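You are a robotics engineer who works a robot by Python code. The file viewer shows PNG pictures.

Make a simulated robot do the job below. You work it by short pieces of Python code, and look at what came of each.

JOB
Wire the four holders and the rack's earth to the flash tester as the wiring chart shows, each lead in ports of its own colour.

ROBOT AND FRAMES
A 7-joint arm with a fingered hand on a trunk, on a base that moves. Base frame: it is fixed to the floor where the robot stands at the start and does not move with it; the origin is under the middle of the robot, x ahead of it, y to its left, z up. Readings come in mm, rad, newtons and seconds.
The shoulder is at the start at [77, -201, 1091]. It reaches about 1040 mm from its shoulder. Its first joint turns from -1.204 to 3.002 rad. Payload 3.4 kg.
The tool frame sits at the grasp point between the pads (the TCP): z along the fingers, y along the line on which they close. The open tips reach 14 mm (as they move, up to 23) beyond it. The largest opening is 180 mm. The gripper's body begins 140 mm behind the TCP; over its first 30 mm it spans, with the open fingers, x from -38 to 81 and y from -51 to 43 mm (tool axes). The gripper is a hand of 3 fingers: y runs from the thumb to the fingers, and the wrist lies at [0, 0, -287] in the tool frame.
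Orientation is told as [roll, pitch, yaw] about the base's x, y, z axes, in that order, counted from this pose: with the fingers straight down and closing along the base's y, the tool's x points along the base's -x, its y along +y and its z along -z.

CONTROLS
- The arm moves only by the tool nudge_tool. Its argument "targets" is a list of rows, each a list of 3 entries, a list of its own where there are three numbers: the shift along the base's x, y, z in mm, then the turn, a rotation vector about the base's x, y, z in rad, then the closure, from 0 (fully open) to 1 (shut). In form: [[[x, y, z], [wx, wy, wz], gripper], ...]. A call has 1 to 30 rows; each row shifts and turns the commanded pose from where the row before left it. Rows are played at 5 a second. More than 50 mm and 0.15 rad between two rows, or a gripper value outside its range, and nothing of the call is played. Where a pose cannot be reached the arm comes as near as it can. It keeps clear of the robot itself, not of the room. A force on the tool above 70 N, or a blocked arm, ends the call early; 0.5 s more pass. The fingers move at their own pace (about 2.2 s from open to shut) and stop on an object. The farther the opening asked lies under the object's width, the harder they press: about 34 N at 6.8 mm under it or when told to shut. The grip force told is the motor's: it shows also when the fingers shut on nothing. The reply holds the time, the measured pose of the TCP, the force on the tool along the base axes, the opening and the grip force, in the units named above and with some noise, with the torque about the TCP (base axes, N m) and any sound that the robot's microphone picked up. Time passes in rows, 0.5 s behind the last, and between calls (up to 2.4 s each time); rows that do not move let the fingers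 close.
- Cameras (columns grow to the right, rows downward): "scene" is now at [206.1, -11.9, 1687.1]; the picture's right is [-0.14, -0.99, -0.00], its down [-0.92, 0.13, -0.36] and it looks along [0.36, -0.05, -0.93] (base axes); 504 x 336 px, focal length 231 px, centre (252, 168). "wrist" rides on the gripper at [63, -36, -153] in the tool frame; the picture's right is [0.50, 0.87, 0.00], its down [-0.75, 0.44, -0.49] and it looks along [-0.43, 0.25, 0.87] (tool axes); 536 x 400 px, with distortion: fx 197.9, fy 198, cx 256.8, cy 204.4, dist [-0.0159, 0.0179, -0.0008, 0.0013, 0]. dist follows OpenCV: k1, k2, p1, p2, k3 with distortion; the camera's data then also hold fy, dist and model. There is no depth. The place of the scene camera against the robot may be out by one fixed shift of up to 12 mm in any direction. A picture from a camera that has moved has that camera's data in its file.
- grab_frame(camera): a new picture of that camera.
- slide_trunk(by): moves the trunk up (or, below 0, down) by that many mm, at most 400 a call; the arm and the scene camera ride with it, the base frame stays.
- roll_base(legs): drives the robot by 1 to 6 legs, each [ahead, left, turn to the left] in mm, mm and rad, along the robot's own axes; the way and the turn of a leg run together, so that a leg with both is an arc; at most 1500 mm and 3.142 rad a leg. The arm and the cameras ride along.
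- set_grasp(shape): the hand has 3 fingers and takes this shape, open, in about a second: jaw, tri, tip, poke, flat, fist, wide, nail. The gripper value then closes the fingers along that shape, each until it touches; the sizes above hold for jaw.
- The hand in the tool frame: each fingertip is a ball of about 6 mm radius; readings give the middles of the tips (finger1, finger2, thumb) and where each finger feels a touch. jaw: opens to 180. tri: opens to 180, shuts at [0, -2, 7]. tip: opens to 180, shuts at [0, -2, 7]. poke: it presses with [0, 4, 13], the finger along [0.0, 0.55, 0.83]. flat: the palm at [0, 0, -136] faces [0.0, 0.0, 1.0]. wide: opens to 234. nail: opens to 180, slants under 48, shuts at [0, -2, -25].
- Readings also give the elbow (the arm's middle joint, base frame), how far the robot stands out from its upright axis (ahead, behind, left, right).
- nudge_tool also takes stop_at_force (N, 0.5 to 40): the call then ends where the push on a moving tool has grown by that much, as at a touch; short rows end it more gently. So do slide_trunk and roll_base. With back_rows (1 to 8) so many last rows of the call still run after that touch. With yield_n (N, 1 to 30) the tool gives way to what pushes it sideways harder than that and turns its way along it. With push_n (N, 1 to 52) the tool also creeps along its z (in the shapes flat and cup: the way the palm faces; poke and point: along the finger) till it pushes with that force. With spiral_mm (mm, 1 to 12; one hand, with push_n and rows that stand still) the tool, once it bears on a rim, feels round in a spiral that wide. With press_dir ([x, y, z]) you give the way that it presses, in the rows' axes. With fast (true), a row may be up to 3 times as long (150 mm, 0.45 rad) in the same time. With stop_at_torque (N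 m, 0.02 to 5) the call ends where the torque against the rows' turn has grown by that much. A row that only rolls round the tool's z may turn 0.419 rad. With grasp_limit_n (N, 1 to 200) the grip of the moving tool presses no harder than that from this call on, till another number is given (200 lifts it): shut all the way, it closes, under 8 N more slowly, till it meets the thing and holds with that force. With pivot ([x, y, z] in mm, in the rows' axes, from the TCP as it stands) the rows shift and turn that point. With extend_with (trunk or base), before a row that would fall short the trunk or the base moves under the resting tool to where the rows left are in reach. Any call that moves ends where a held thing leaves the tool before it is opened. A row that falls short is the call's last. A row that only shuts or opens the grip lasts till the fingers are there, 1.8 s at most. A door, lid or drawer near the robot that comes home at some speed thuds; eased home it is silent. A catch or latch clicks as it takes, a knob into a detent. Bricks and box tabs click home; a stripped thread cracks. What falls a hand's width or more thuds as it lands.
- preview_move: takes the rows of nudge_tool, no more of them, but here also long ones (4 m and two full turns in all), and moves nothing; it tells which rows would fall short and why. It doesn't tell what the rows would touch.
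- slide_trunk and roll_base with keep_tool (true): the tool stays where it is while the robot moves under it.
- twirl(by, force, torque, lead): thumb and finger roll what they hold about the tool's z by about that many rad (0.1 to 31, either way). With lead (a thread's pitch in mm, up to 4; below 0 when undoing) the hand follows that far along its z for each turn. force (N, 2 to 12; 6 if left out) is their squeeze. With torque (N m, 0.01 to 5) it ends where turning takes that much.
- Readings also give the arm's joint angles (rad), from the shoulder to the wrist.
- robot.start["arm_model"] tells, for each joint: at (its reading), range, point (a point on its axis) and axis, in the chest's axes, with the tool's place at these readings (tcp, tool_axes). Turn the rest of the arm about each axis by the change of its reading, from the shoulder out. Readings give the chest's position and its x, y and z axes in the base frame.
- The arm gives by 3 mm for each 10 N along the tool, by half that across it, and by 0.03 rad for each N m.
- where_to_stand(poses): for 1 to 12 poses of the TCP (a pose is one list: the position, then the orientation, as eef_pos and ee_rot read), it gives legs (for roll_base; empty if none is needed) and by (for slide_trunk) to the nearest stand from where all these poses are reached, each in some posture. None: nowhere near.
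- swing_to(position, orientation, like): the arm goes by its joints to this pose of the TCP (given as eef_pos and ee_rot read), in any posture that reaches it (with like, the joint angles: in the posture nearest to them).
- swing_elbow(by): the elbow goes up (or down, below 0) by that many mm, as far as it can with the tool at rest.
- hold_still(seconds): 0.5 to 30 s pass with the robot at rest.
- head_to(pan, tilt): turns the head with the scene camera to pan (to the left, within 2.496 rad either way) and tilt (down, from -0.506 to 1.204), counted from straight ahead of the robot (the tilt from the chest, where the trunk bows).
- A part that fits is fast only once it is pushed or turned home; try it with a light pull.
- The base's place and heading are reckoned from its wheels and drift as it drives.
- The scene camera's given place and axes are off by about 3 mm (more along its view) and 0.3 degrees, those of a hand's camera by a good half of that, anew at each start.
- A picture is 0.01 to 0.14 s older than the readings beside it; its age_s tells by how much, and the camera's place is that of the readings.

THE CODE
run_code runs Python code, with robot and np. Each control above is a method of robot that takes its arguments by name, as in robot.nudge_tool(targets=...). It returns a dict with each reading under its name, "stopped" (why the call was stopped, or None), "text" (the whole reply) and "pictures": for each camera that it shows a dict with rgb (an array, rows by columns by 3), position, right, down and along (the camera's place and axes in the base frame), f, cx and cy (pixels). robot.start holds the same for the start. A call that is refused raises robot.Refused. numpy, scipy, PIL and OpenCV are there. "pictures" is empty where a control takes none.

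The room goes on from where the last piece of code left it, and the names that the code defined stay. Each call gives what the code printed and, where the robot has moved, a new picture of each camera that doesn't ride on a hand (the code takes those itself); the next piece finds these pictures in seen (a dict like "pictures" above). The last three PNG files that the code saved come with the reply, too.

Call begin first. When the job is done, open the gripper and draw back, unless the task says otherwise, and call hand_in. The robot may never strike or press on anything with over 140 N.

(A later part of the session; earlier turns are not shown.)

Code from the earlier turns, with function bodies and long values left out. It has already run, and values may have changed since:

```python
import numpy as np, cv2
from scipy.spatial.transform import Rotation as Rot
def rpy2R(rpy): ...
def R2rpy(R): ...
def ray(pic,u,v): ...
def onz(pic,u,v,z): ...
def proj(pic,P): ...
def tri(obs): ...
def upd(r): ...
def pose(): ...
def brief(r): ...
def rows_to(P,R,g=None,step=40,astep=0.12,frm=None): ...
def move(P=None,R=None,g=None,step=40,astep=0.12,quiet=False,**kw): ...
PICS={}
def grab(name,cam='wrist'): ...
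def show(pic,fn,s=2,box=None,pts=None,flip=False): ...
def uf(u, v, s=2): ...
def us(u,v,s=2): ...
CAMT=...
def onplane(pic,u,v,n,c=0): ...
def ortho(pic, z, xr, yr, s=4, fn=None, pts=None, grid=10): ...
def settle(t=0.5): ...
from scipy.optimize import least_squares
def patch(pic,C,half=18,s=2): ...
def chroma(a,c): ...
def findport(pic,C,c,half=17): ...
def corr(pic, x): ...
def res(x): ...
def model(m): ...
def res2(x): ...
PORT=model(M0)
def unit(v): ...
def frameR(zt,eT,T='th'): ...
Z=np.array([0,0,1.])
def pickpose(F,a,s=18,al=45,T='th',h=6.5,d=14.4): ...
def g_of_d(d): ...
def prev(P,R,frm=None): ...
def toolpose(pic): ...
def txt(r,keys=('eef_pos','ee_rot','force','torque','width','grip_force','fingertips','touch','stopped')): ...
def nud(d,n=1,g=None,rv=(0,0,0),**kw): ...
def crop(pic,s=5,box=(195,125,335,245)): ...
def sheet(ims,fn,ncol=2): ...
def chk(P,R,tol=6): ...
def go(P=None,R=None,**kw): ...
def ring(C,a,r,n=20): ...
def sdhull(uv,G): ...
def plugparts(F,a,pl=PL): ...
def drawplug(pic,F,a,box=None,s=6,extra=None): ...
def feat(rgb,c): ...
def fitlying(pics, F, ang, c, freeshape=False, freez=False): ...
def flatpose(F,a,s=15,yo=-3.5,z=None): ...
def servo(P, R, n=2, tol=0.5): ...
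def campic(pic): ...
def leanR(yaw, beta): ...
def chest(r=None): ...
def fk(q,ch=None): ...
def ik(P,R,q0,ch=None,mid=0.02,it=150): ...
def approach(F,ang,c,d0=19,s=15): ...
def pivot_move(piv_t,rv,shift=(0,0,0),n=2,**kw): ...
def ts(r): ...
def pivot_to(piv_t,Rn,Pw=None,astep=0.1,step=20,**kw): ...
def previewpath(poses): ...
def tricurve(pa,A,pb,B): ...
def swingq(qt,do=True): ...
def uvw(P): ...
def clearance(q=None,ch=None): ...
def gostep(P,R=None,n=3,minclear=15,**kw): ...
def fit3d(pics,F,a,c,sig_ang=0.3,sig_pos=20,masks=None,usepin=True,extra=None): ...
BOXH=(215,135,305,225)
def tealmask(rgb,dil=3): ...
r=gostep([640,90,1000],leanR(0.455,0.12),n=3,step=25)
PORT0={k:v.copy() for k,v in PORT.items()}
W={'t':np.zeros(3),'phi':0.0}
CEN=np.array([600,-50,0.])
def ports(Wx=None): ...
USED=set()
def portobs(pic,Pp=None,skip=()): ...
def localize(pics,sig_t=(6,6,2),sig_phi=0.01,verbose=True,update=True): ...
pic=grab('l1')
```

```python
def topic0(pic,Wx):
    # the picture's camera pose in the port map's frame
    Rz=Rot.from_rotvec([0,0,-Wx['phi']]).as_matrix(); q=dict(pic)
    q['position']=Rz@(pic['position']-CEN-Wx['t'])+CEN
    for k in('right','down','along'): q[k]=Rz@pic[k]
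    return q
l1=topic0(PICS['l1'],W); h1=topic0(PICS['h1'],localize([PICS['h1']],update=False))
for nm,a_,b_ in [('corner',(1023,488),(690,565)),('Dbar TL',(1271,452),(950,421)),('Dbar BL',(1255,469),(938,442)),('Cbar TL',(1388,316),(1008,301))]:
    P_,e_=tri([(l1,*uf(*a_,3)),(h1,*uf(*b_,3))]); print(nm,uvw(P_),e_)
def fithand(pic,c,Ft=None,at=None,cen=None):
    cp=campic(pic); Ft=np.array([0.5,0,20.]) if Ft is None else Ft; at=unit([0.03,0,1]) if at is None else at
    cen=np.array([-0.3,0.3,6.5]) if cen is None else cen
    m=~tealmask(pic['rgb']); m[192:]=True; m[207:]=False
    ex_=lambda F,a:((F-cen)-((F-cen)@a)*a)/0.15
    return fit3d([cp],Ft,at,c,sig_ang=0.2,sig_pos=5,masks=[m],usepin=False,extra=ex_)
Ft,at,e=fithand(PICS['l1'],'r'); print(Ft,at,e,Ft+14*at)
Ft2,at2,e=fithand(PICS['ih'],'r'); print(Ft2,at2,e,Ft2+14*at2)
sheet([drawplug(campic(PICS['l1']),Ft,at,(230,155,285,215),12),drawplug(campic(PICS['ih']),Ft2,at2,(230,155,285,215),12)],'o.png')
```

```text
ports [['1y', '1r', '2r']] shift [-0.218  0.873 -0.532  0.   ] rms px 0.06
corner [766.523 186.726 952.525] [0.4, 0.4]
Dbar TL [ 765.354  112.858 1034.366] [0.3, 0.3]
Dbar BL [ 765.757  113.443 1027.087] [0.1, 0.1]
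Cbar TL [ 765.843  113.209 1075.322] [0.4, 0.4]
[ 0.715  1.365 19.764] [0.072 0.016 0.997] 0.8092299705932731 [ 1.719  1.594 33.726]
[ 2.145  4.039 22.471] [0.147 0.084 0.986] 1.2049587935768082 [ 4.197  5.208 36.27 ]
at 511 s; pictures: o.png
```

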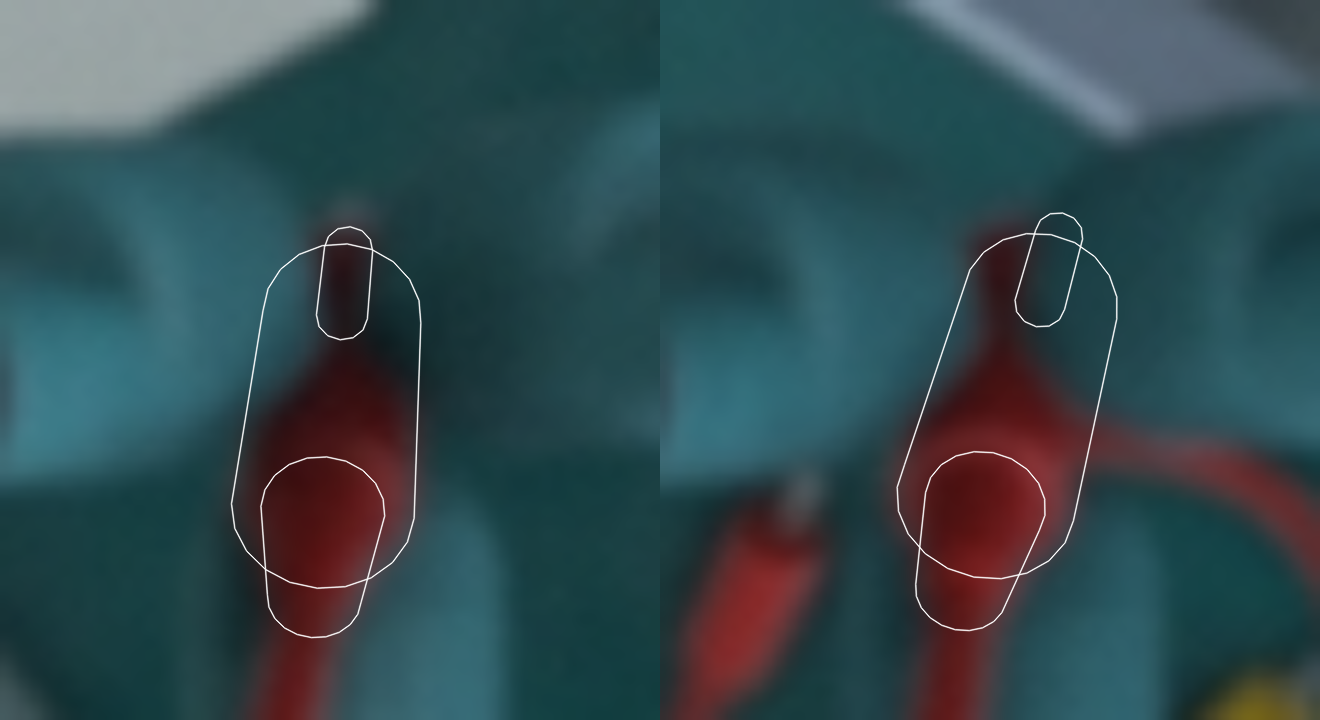

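```python
def leanaz(yaw,beta,az):
    ax=np.array([-np.sin(az),np.cos(az),0]); return Rot.from_rotvec(ax*beta).as_matrix()@rpy2R([0,0,yaw])
print(onplane(CAMT,258.3,171.8,[0,0,1],33.5), proj(CAMT,[[0,0,34],[0,0,6.5],[0,0,-10]]))
TIP=np.array([3.0,-0.3,34.5]); AX=unit(TIP-[-0.3,0.3,6.5])
Ri=leanaz(0.455,np.radians(11),np.radians(195)); print(Ri[:,2],Ri@AX)
T=ports()['1r']
r=gostep(T+[-25,0,40]-Ri@TIP,Ri,n=2,step=20); print(clearance())
r=move(T+[-4,0,12]-Ri@TIP,Ri,step=8,stop_at_force=4); print(clearance(),r['joint angles'])
def look(port,s=10,box=(225,140,295,210),sig_t=(1.5,1.5,1.0)):
    pic=grab('lk'); Wn=localize([pic],sig_t=sig_t,sig_phi=0.003,update=False); T=ports(Wn)[port]; p_,R_=toolpose(pic)
    tip=p_+R_@TIP; print('tip-port',tip-T,'axis',R_@AX)
    im=cv2.resize(pic['rgb'][box[1]:box[3],box[0]:box[2]],None,fx=s,fy=s,interpolation=cv2.INTER_CUBIC)
    for Q,col in ((T,(0,255,0)),(tip,(255,0,255))):
        q=proj(pic,Q)[0]; cv2.drawMarker(im,tuple(np.round((q-box[:2]+.5)*s-.5).astype(int).tolist()),col,cv2.MARKER_CROSS,14,1)
    return tip-T,im,pic
d,im,pic=look('1r'); sheet([im],'o.png',1); show(pic,'w.png',s=2,flip=True)
```

```text
[ 4.332 -0.273 33.5  ] [[256.353 175.319]
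 [256.352 186.692]
 [256.352 195.151]]
[ 0.184  0.049 -0.982] [ 0.089 -0.021 -0.996]
(46, 'chart', 4)
t 516.6 pos [730.6, 44.9, 946.9] rot [-0.036, -0.192, 0.46] F [-0.3, 0.0, -0.8] T [-0.02, -0.01, -0.01] w 10.3 gf 14.5 stop None
(25, 'chart', 4) [1.532, 0.588, -1.37, 1.566, 1.36, -1.562, -1.087]
ports [['1y', '2y', '2r']] shift [-0.631 -0.421  0.108 -0.   ] rms px 0.06
tip-port [-1.651 -0.924 13.009] axis [ 0.092 -0.019 -0.996]
at 517 s; pictures: scene, o.png, w.png
```

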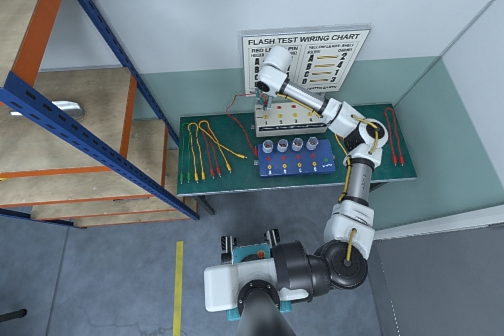

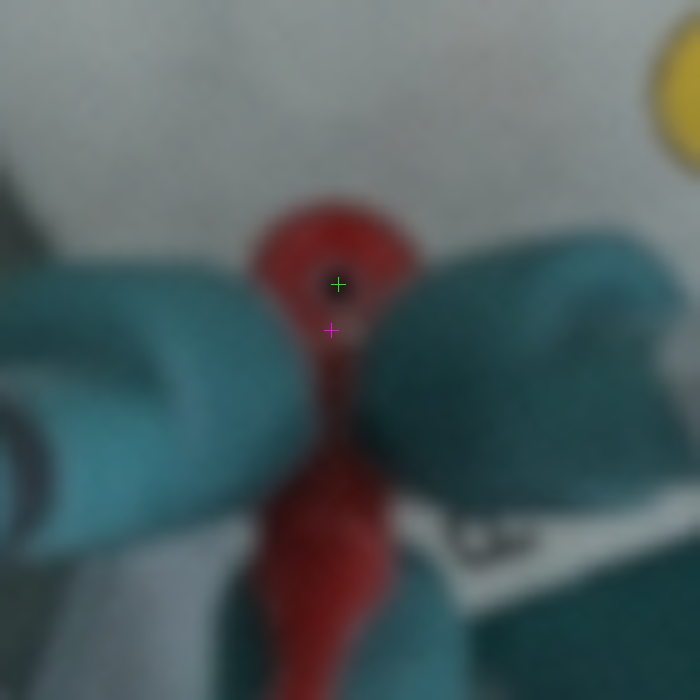

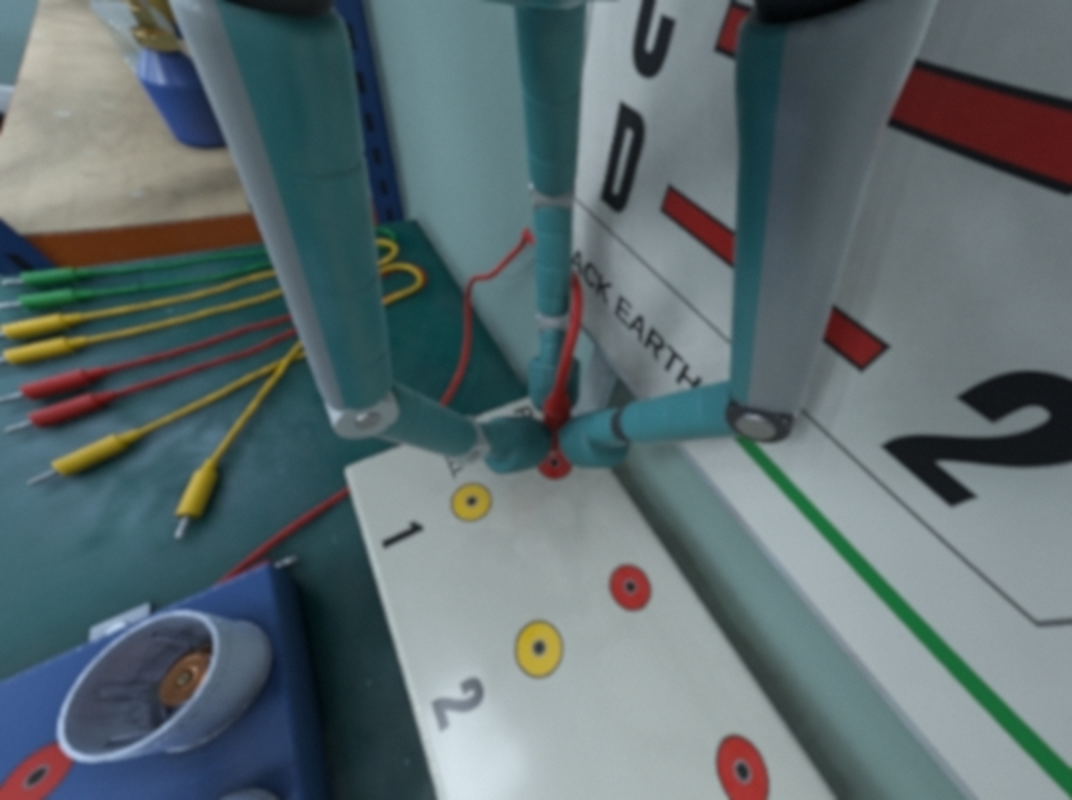

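```python
TIP=np.array([3.0,1.4,34.5]); AX=unit(TIP-[-0.3,0.3,6.5]); ims=[]
for i in range(3):
    d,im,pic=look('1r')
    if np.linalg.norm(d[:2])<0.6 and abs(d[2]-3)<1.5: break
    nud(np.array([0,0,3])-d,2,stop_at_force=4)
d,im,pic=look('1r'); ims.append(im)
r=nud([0,0,-9],12,stop_at_force=3); ts(r)
d,im,pic=look('1r'); ims.append(im); sheet(ims,'o.png',2)
```

```text
ports [['1y', '2y', '2r']] shift [-0.632 -0.431  0.135 -0.   ] rms px 0.06
tip-port [-2.388  0.606 12.921] axis [ 0.066  0.035 -0.997]
ports [['1y', '2y', '2r']] shift [-1.509 -0.889 -0.876  0.   ] rms px 0.11
tip-port [0.596 0.66  3.922] axis [ 0.067  0.035 -0.997]
ports [['1y', '2y', '2r']] shift [-0.053 -0.843  0.026  0.   ] rms px 0.08
tip-port [-0.38  -0.88   3.069] axis [ 0.067  0.034 -0.997]
ports [['1y', '2y', '2r']] shift [-1.987  0.032 -0.933  0.001] rms px 0.08
tip-port [-0.193 -0.258  2.696] axis [ 0.066  0.036 -0.997]
F [0.0, 0.3, 0.6] w 10.6 gf 14.7 tips [[7, 4, 6], [-8, 5, 8], [0, -8, 6]] touch [[4.2, 2.7, 6.6], [-6.5, 3.7, 6.9], [-0.1, -5.9, 4.7]] stopped in row 10: the force on the tool changed by as much as was asked; the commanded pose now lies on the row's line, as far along as the tool got
ports [['1y', '2y', '2r']] shift [-1.045  0.206 -0.022  0.001] rms px 0.08
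tip-port [-0.099  0.676 -2.636] axis [ 0.066  0.037 -0.997]
at 522 s; pictures: scene, o.png
```

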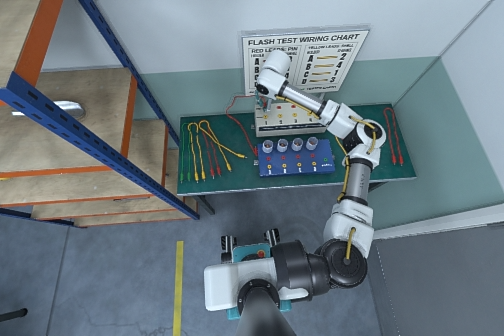

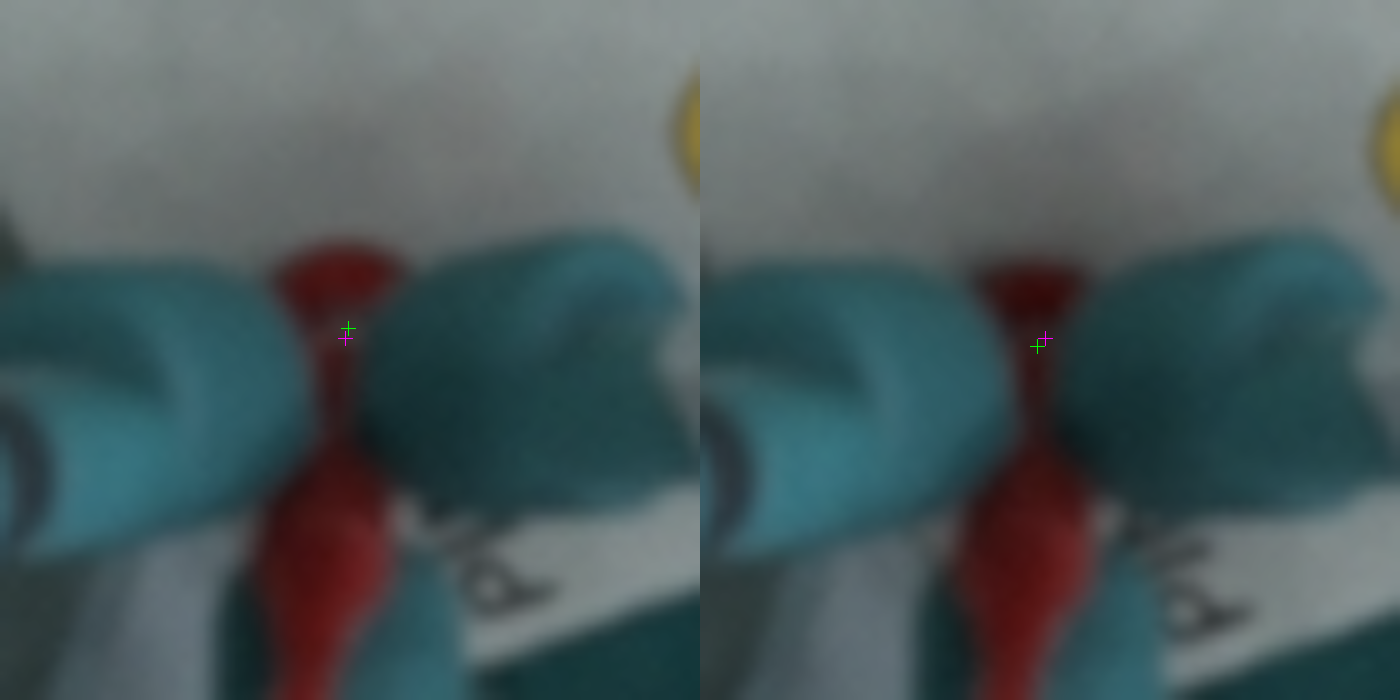

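```python
ims=[]
r=nud([0.3,0,-6],10,stop_at_force=8); ts(r); print(r['torque'],r.get('sound'))
d,im,pic=look('1r'); ims.append(im); sheet(ims,'o.png',1); print(r['text'])
```

```text
F [0.4, 0.4, 5.4] w 10.8 gf 15.1 tips [[7, 4, 6], [-8, 5, 8], [0, -8, 6]] touch [[5.0, 3.0, 7.3], [-6.9, 4.4, 7.1], [-0.2, -5.9, 6.6]] 
[0.0, -0.05, 0.02] None
ports [['1y', '2y', '2r']] shift [-1.348  0.164  0.024  0.001] rms px 0.09
tip-port [ 0.1    0.853 -5.76 ] axis [ 0.069  0.037 -0.997]
time: 523.8
eef_pos: [733.0, 45.6, 928.7]
ee_rot: [-0.037, -0.193, 0.461]
force: [0.4, 0.4, 5.4]
torque: [0.0, -0.05, 0.02]
width: 10.8
grip_force: 15.1
shape: tri
fingertips: [[6.8, 3.8, 5.8], [-8.5, 4.9, 7.7], [0.4, -8.4, 5.5]]
touch: [[5.0, 3.0, 7.3], [-6.9, 4.4, 7.1], [-0.2, -5.9, 6.6]]
joint angles: [1.503, 0.583, -1.388, 1.552, 1.335, -1.525, -1.094]
elbow: [388.6, -189.2, 1167.3]
joints allow a turn about the tool's z of: [4.363, -1.92]
trunk travel left (down, up): [-315.0, 227.0]
robot x, y, heading: [20.0, 199.5, -0.012]
stands out: [745.0, 288.0, 270.0, 469.0]
chest position: [41.0, 194.5, 1209.0]
chest axes: [[0.9979, -0.0143, -0.0629], [0.0145, 0.9999, 0.0036], [0.0629, -0.0045, 0.998]]
head pan, tilt: [-0.136, 1.201]
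at 524 s; pictures: scene, o.png
```

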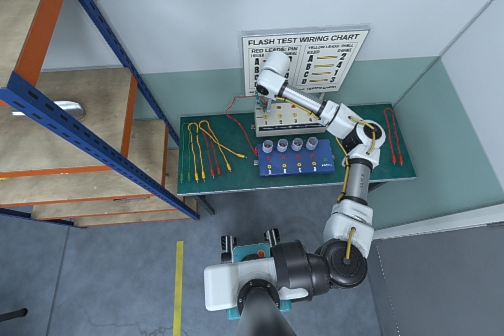

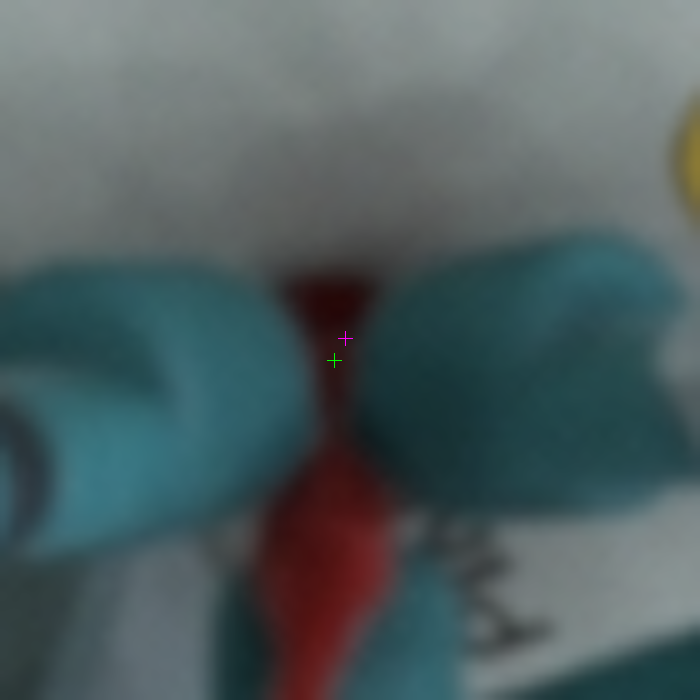

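```python
ims=[]
r=nud([0,0,0],1,grasp_limit_n=28); ts(r)
for i in range(4):
    r=nud([0.3,0,-3],4,stop_at_force=12); ts(r); print(r['eef_pos'],[l for l in r['text'].split('\n') if 'sound' in l or 'heard' in l or 'click' in l])
    d,im,pic=look('1r'); ims.append(im)
    if r['stopped'] or r['force'][2]>16: break
sheet(ims,'o.png',2)
```

```text
F [0.9, -1.2, 4.0] w 11.0 gf 28.1 tips [[7, 4, 6], [-8, 5, 8], [0, -8, 5]] touch [[4.2, 2.3, 5.9], [-6.3, 3.9, 7.5], [0.7, -4.7, 4.0]] 
F [0.7, -1.5, 6.4] w 11.2 gf 28.0 tips [[7, 3, 6], [-8, 6, 7], [0, -8, 5]] touch [[3.5, 2.0, 6.7], [-5.6, 5.1, 7.5], [-0.9, -5.2, 5.2]] 
[733.0, 46.1, 928.2] []
ports [['1y', '2y', '2r']] shift [-1.381 -1.612 -0.24  -0.   ] rms px 0.1
tip-port [ 0.359  1.229 -6.478] axis [ 0.07   0.034 -0.997]
F [0.0, -1.2, 13.0] w 11.5 gf 27.8 tips [[7, 2, 4], [-8, 7, 7], [0, -8, 5]] touch [[3.1, 1.1, 6.1], [-5.9, 5.3, 6.1], [-1.1, -4.3, 4.6]] 
[733.9, 45.8, 928.1] []
ports [['1y', '2y', '2r']] shift [-1.327 -0.217 -1.337 -0.   ] rms px 0.11
tip-port [ 1.143  1.231 -7.263] axis [ 0.073  0.037 -0.997]
F [-0.5, -1.8, 14.1] w 11.5 gf 28.3 tips [[8, 1, 5], [-5, 8, 6], [0, -8, 5]] touch [[4.6, 0.9, 6.6], [-3.0, 7.0, 6.8], [0.3, -4.9, 5.4]] 
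[734.9, 45.5, 926.5] []
ports [['1y', '2y', '2r']] shift [-0.828 -0.364 -0.002  0.001] rms px 0.16
tip-port [ 1.547  0.925 -7.793] axis [ 0.073  0.037 -0.997]
F [-1.6, -0.3, 1.3] w 0.0 gf 28.3 tips [[-17, -24, -7], [33, -4, -11], [0, 19, -5]] touch None stopped in row 4: the force on the tool changed by as much as was asked; the commanded pose now lies on the row's line, as far along as the tool got
[735.7, 46.8, 920.3] []
ports [['1y', '2y', '2r']] shift [ 0.277 -0.91   0.251  0.001] rms px 0.09
tip-port [  1.286   0.905 -14.779] axis [ 0.064  0.024 -0.998]
at 529 s; pictures: scene, o.png
```

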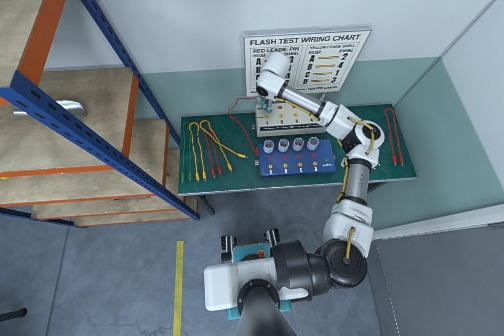

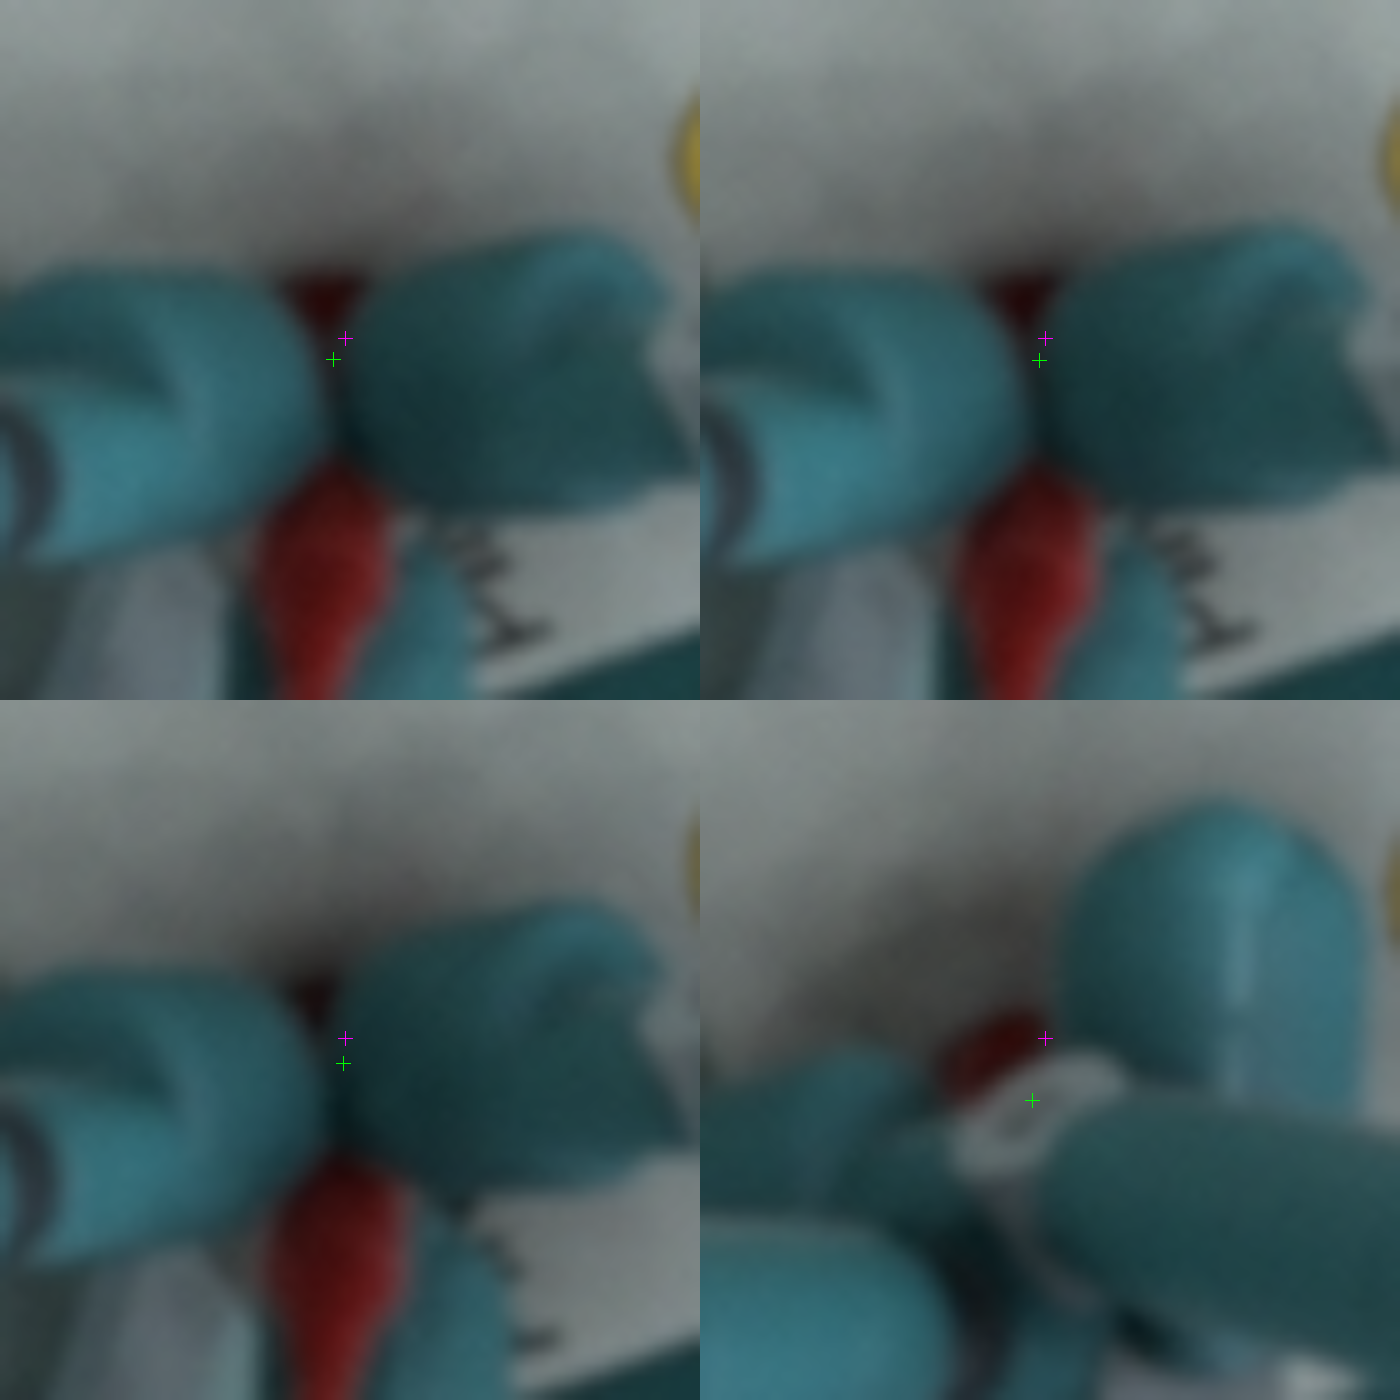

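```python
pic=grab('x'); show(pic,'w.png',s=2,flip=True)
r=nud([-2,0,0],3,g=g_of_d(19),grasp_limit_n=5); ts(r)
r=settle(1); ts(r)
pic=grab('x2'); show(pic,'w2.png',s=2,flip=True)
d,im,pic=look('1r',box=(215,130,305,220),s=8); sheet([im],'o.png',1)
```

```text
F [-0.3, -0.5, -0.7] w 25.4 gf 0.2 tips [[17, 9, 7], [-18, 9, 7], [0, -20, 7]] touch None 
F [0.2, -0.3, -0.8] w 25.3 gf 0.1 tips [[17, 9, 7], [-18, 10, 7], [0, -20, 7]] touch None 
ports [['2y', '2r']] shift [-0.565  0.175 -0.041 -0.001] rms px 0.07
tip-port [  0.074  -5.231 -15.964] axis [ 0.067  0.028 -0.997]
at 536 s; pictures: scene, w.png, w2.png, o.png
```

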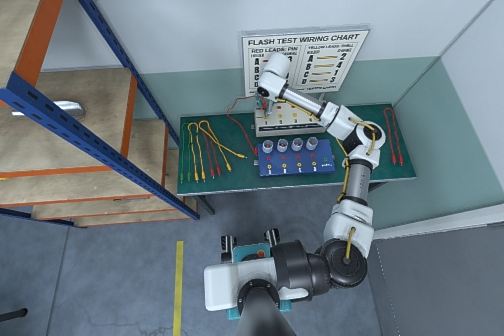

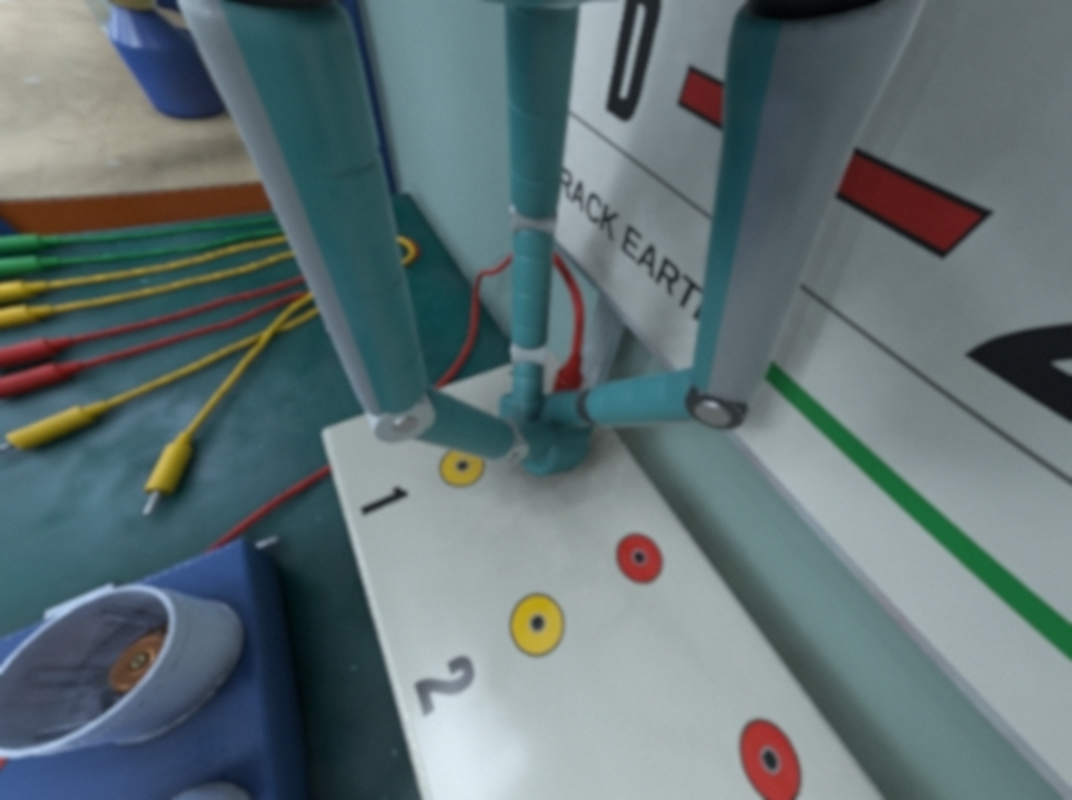

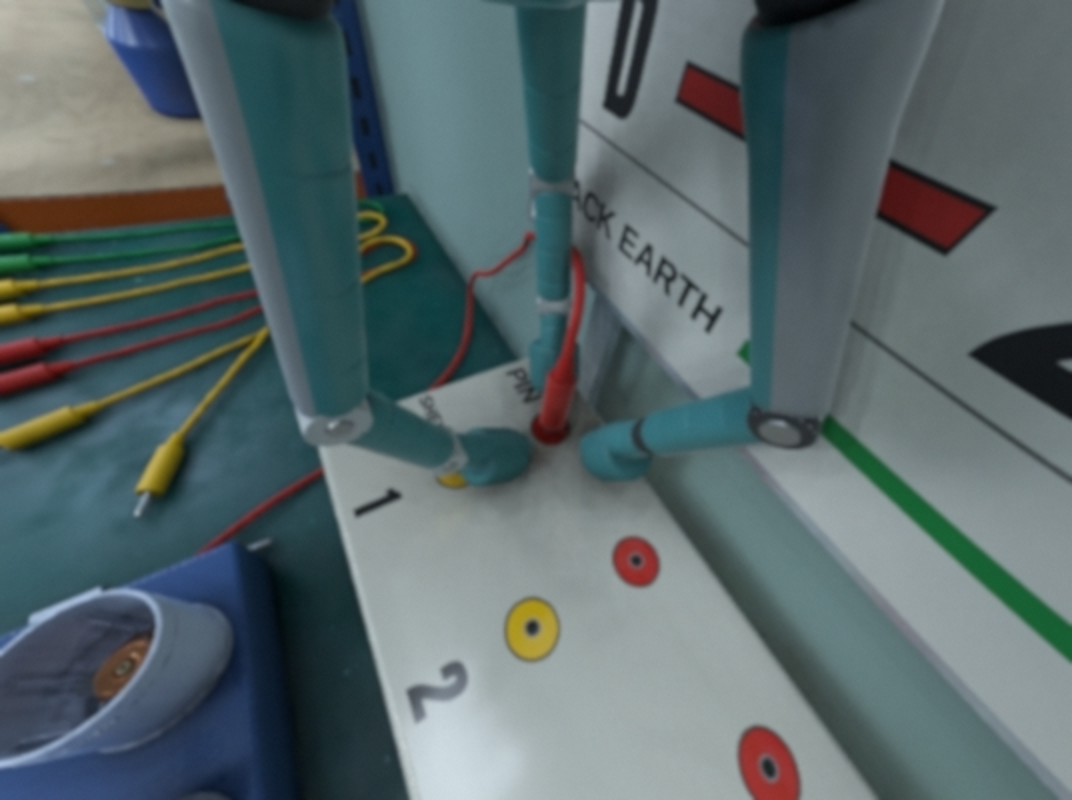

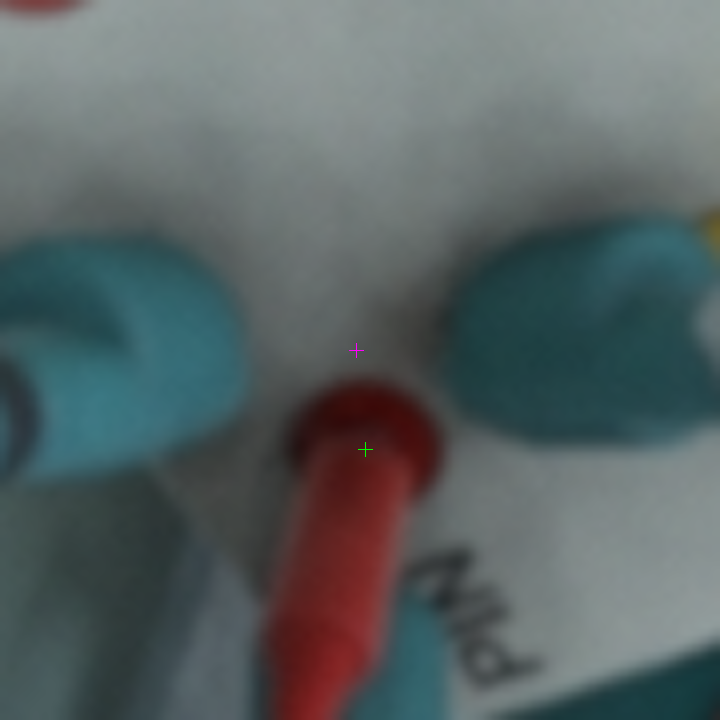

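```python
def seatgap(pics,port,c,show_=True,Wx=None):
    out=[];ims=[]
    for pic in pics:
        Wn=localize([pic],sig_t=(1.5,1.5,1),sig_phi=0.003,update=False,verbose=False); T=ports(Wn)[port]
        for g_ in (0,5): ims.append(drawplug(pic,T+[0,0,g_],-Z,box=tuple((proj(pic,T+[0,0,18])[0].astype(int)[[0,1,0,1]]+[-25,-30,25,30]).tolist()),s=10))
    return ims
USED.add('1r')
r=nud([-6,4,10],3); p1_=grab('s1')
sheet(seatgap([pic,p1_],'1r','r'),'o.png',2)
```

```text
at 537 s; pictures: scene, o.png
```

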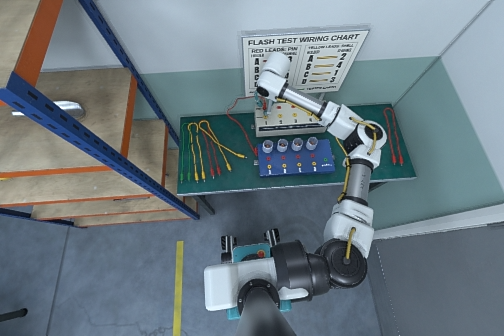

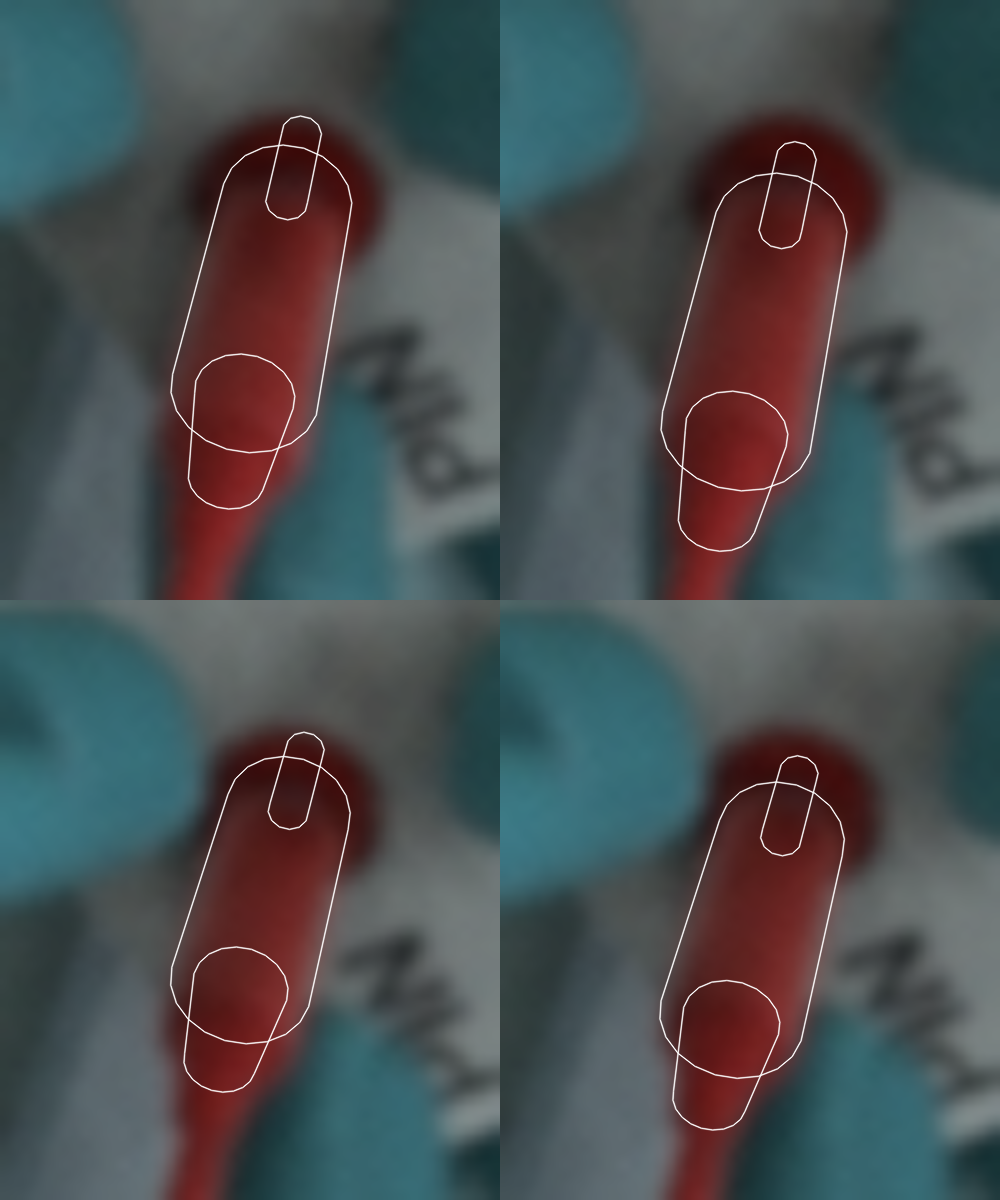

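```python
def aimtool(pt_t,port,off,R,n=3,tol=0.6,**kw):
    # bring tool point pt_t to port+off, by the camera
    for i in range(n+1):
        pic=grab('lk'); Wn=localize([pic],sig_t=(1.5,1.5,1),sig_phi=0.003,update=False,verbose=False); T=ports(Wn)[port]; p_,R_=toolpose(pic)
        d=T+off-(p_+R_@pt_t)
        if i==n or (np.linalg.norm(d[:2])<tol and abs(d[2])<1.2): break
        r=nud(d,int(max(1,np.ceil(np.linalg.norm(d)/6))),stop_at_force=5,**kw)
        if r['stopped']: print('aim stopped',r['force']); break
    return -d,pic
def where(pt_t,port):
    pic=grab('lk'); Wn=localize([pic],sig_t=(1.5,1.5,1),sig_phi=0.003,update=False,verbose=False); T=ports(Wn)[port]; p_,R_=toolpose(pic)
    return p_+R_@pt_t-T,pic
CT=np.array([-0.3,0.3,7.0])
nud([0,0,0],2,g=g_of_d(16))
d,pic=aimtool(CT,'1r',np.array([0,0,44.]),Ri); print(d); ims=[crop(pic,6,BOXH)]
r=nud([0,0,0],3,g=1.0,grasp_limit_n=6); ts(r); ims.append(crop(grab('q'),6,BOXH))
for i in range(5):
    r=nud([0,0,-3],4,stop_at_force=10); ts(r); d,pic=where(CT,'1r'); print('   at',d); ims.append(crop(pic,6,BOXH))
    if r['force'][2]>15 or d[2]<31: break
sheet(ims,'o.png',3)
```

```text
[-0.342  0.039  0.923]
F [0.0, 0.1, 1.4] w 4.5 gf 4.4 tips [[3, 2, 6], [-7, 4, 7], [0, -10, 6]] touch [[0.3, -1.3, 9.2], [-5.5, -0.5, 7.0], [-1.4, -4.2, 7.3]] 
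F [-0.2, -0.2, 4.1] w 3.8 gf 5.7 tips [[2, 3, 6], [-6, 5, 7], [0, -8, 7]] touch [[-1.5, 0.4, 8.3], [-4.4, 1.3, 6.6], [-2.0, -4.2, 7.9]] 
   at [-0.397  0.612 43.089]
F [-2.9, -0.1, 5.1] w 3.1 gf 6.1 tips [[1, 1, 5], [-4, 5, 6], [0, -7, 6]] touch [[-1.9, -0.1, 6.6], None, [-2.8, -3.2, 8.0]] 
   at [-1.067  0.538 41.615]
F [-2.5, -0.4, 7.3] w 3.1 gf 5.6 tips [[0, 1, 5], [-4, 5, 6], [0, -7, 6]] touch [[-1.6, -0.8, 6.8], [-3.8, 2.0, 10.1], [-3.4, -3.7, 6.8]] 
   at [-1.572  0.831 40.98 ]
F [-3.0, -0.6, 11.4] w 4.6 gf 4.4 tips [[0, -1, 5], [-4, 5, 6], [0, -7, 6]] touch [[-1.6, -0.4, 8.0], [-4.8, 2.0, 10.0], [-3.2, -4.7, 8.7]] 
   at [-1.674  0.792 40.326]
F [-4.5, 0.3, 16.4] w 5.4 gf 5.0 tips [[0, 0, 3], [-5, 4, 5], [0, -7, 6]] touch [[-1.3, 0.3, 8.9], [-5.0, 2.4, 10.5], [-2.6, -5.8, 9.9]] 
   at [-1.535  0.733 40.257]
at 548 s; pictures: scene, o.png
```

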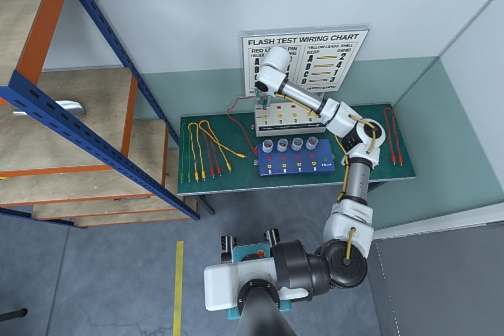

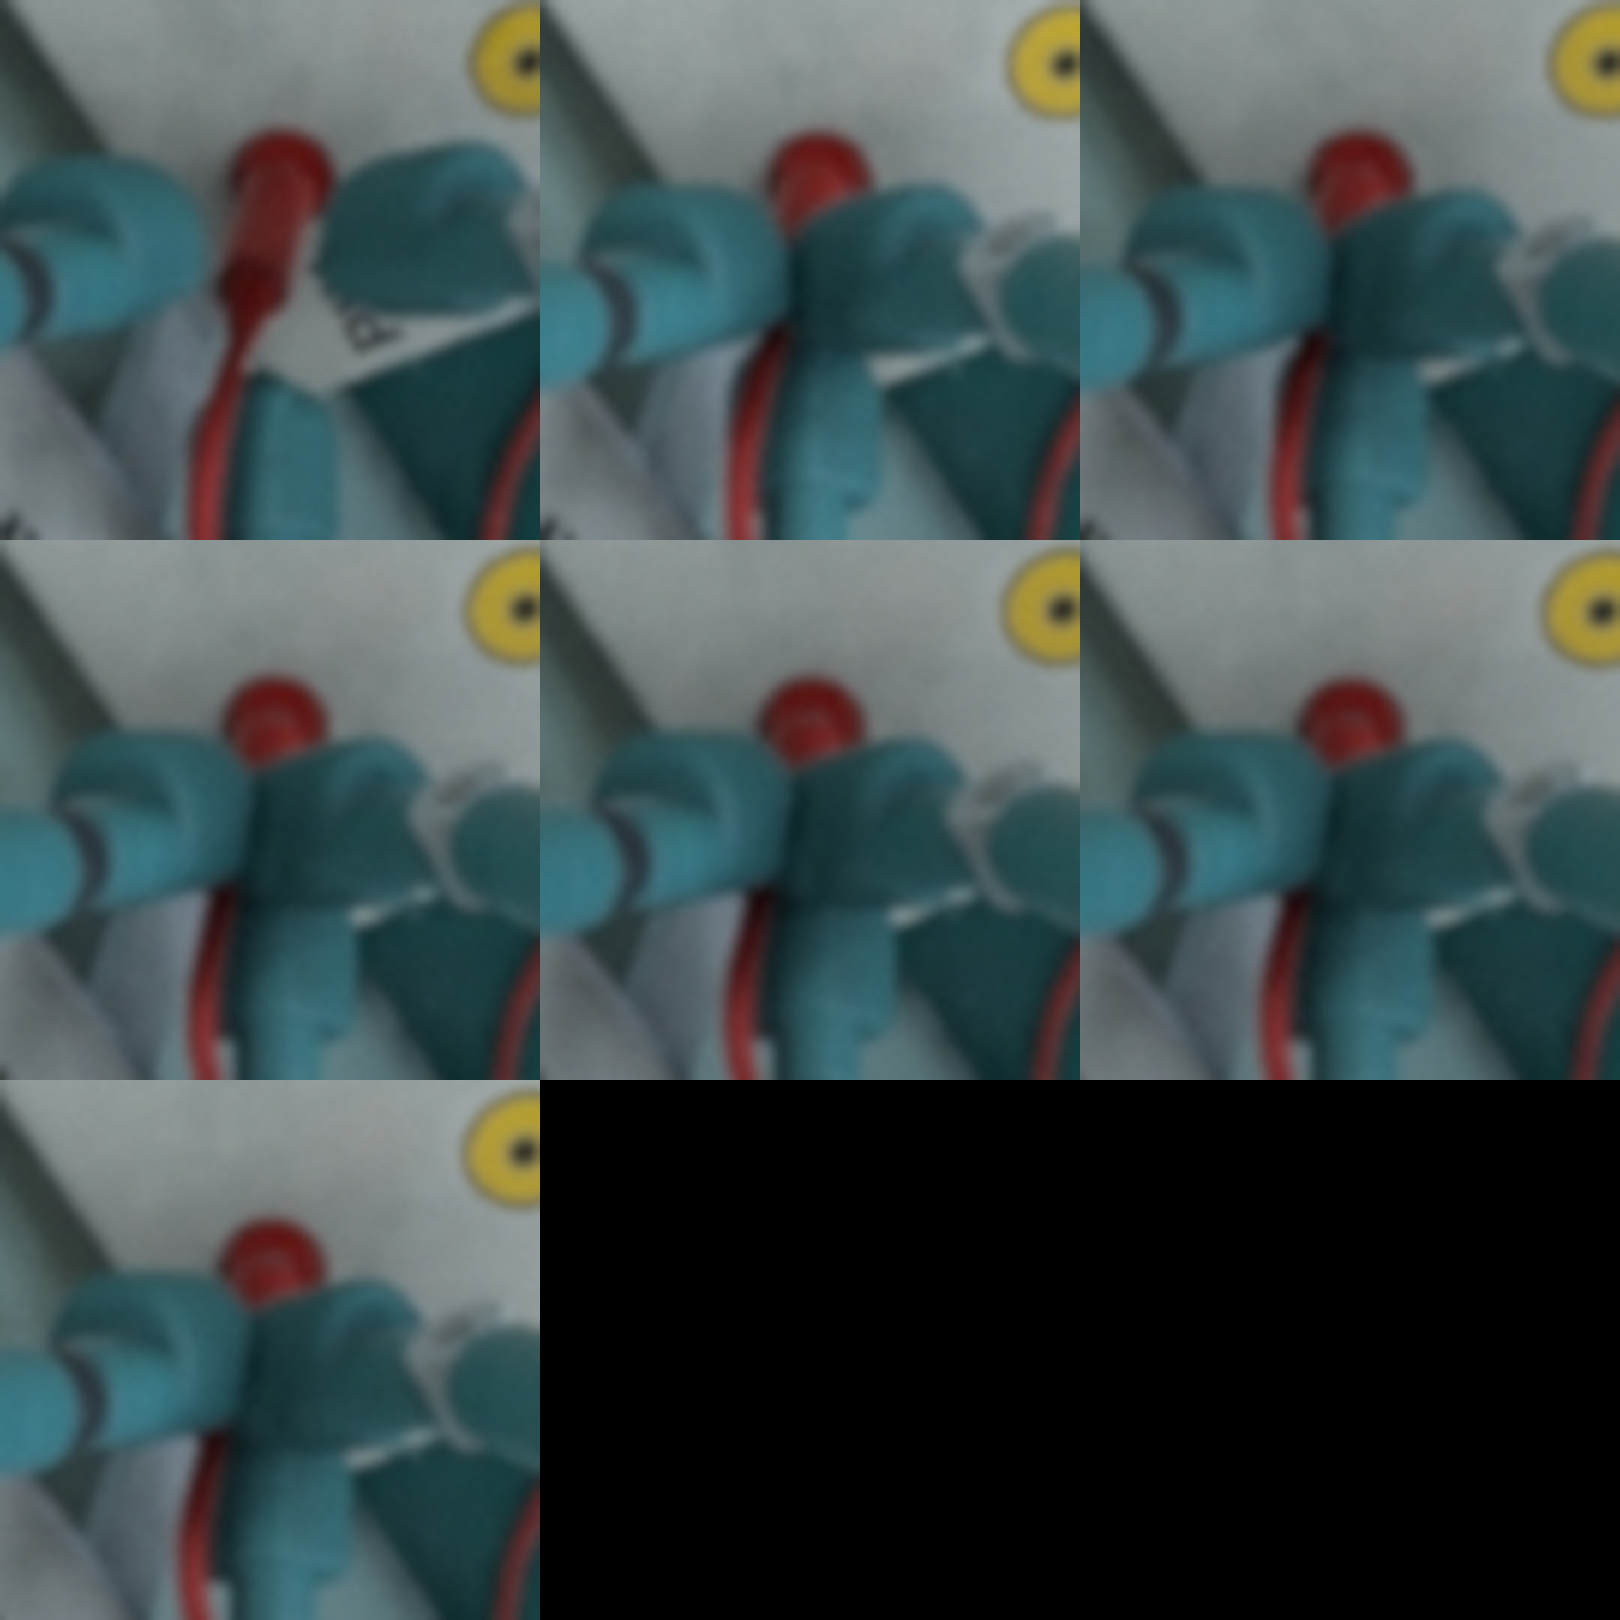

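```python
for i in range(5):
    r=settle(0.6); Fm=np.array(r.get('mean force',r['force'])); d,pic=where(CT,'1r'); print('F',Fm,'at',d)
    if abs(Fm[0])<0.8 and abs(Fm[1])<0.8: break
    r=nud([np.clip(Fm[0]*0.6,-2,2),np.clip(Fm[1]*0.6,-2,2),0],2)
ts(r); sheet([crop(pic,6,BOXH)],'o.png',1)
```

```text
F [-5.03 -1.4  17.79] at [-1.403  1.064 40.151]
F [-1.38  0.19 15.85] at [-2.347  0.829 40.258]
F [-1.03 -0.63 16.15] at [-3.291  1.158 39.574]
F [-0.97 -0.22 13.76] at [-4.07   0.739 38.076]
F [-0.12  0.21  9.11] at [-5.001  0.019 34.827]
F [0.3, 1.1, 8.8] w 5.6 gf 4.8 tips [[0, 0, 5], [-5, 4, 5], [0, -7, 6]] touch [None, [-5.0, 0.7, 9.4], [-3.1, -5.3, 10.1]]
at 553 s; pictures: scene, o.png
```

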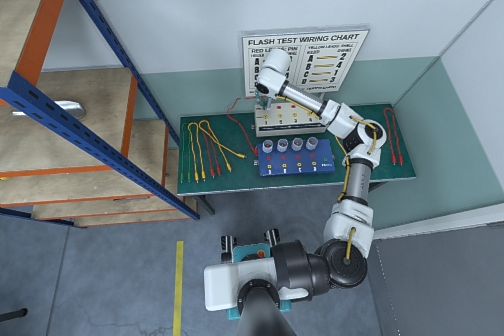

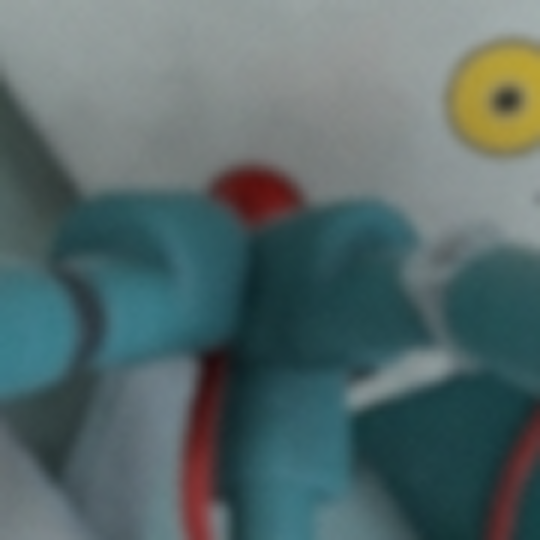

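```python
def sounds(r): return [l for l in r['text'].split('\n') if any(k in l for k in('sound','heard','click','thud','micro'))]
for i in range(4):
    r=nud([0,0,-3],3); r2=settle(0.6); Fm=np.array(r2.get('mean force',r2['force'])); d,pic=where(CT,'1r'); print('F',Fm,'at',d,sounds(r),sounds(r2))
    if Fm[2]>16: break
r=nud([0,0,10],4); ts(r)
r=nud([0,0,0],2,g=g_of_d(19)); d,pic=where(CT,'1r'); print(d)
sheet(seatgap([pic],'1r','r'),'o.png',2)
```

```text
F [-1.21 -0.06 13.2 ] at [-4.739  0.128 33.909] [] []
F [-3.47 -0.88 18.24] at [-4.462 -0.089 33.965] [] []
F [-2.3, 0.5, 3.1] w 5.1 gf 4.8 tips [[0, 0, 5], [-5, 5, 5], [0, -7, 6]] touch [None, None, [-3.5, -5.3, 6.9]] 
[-4.527 -1.21  32.889]
at 559 s; pictures: scene, o.png
```

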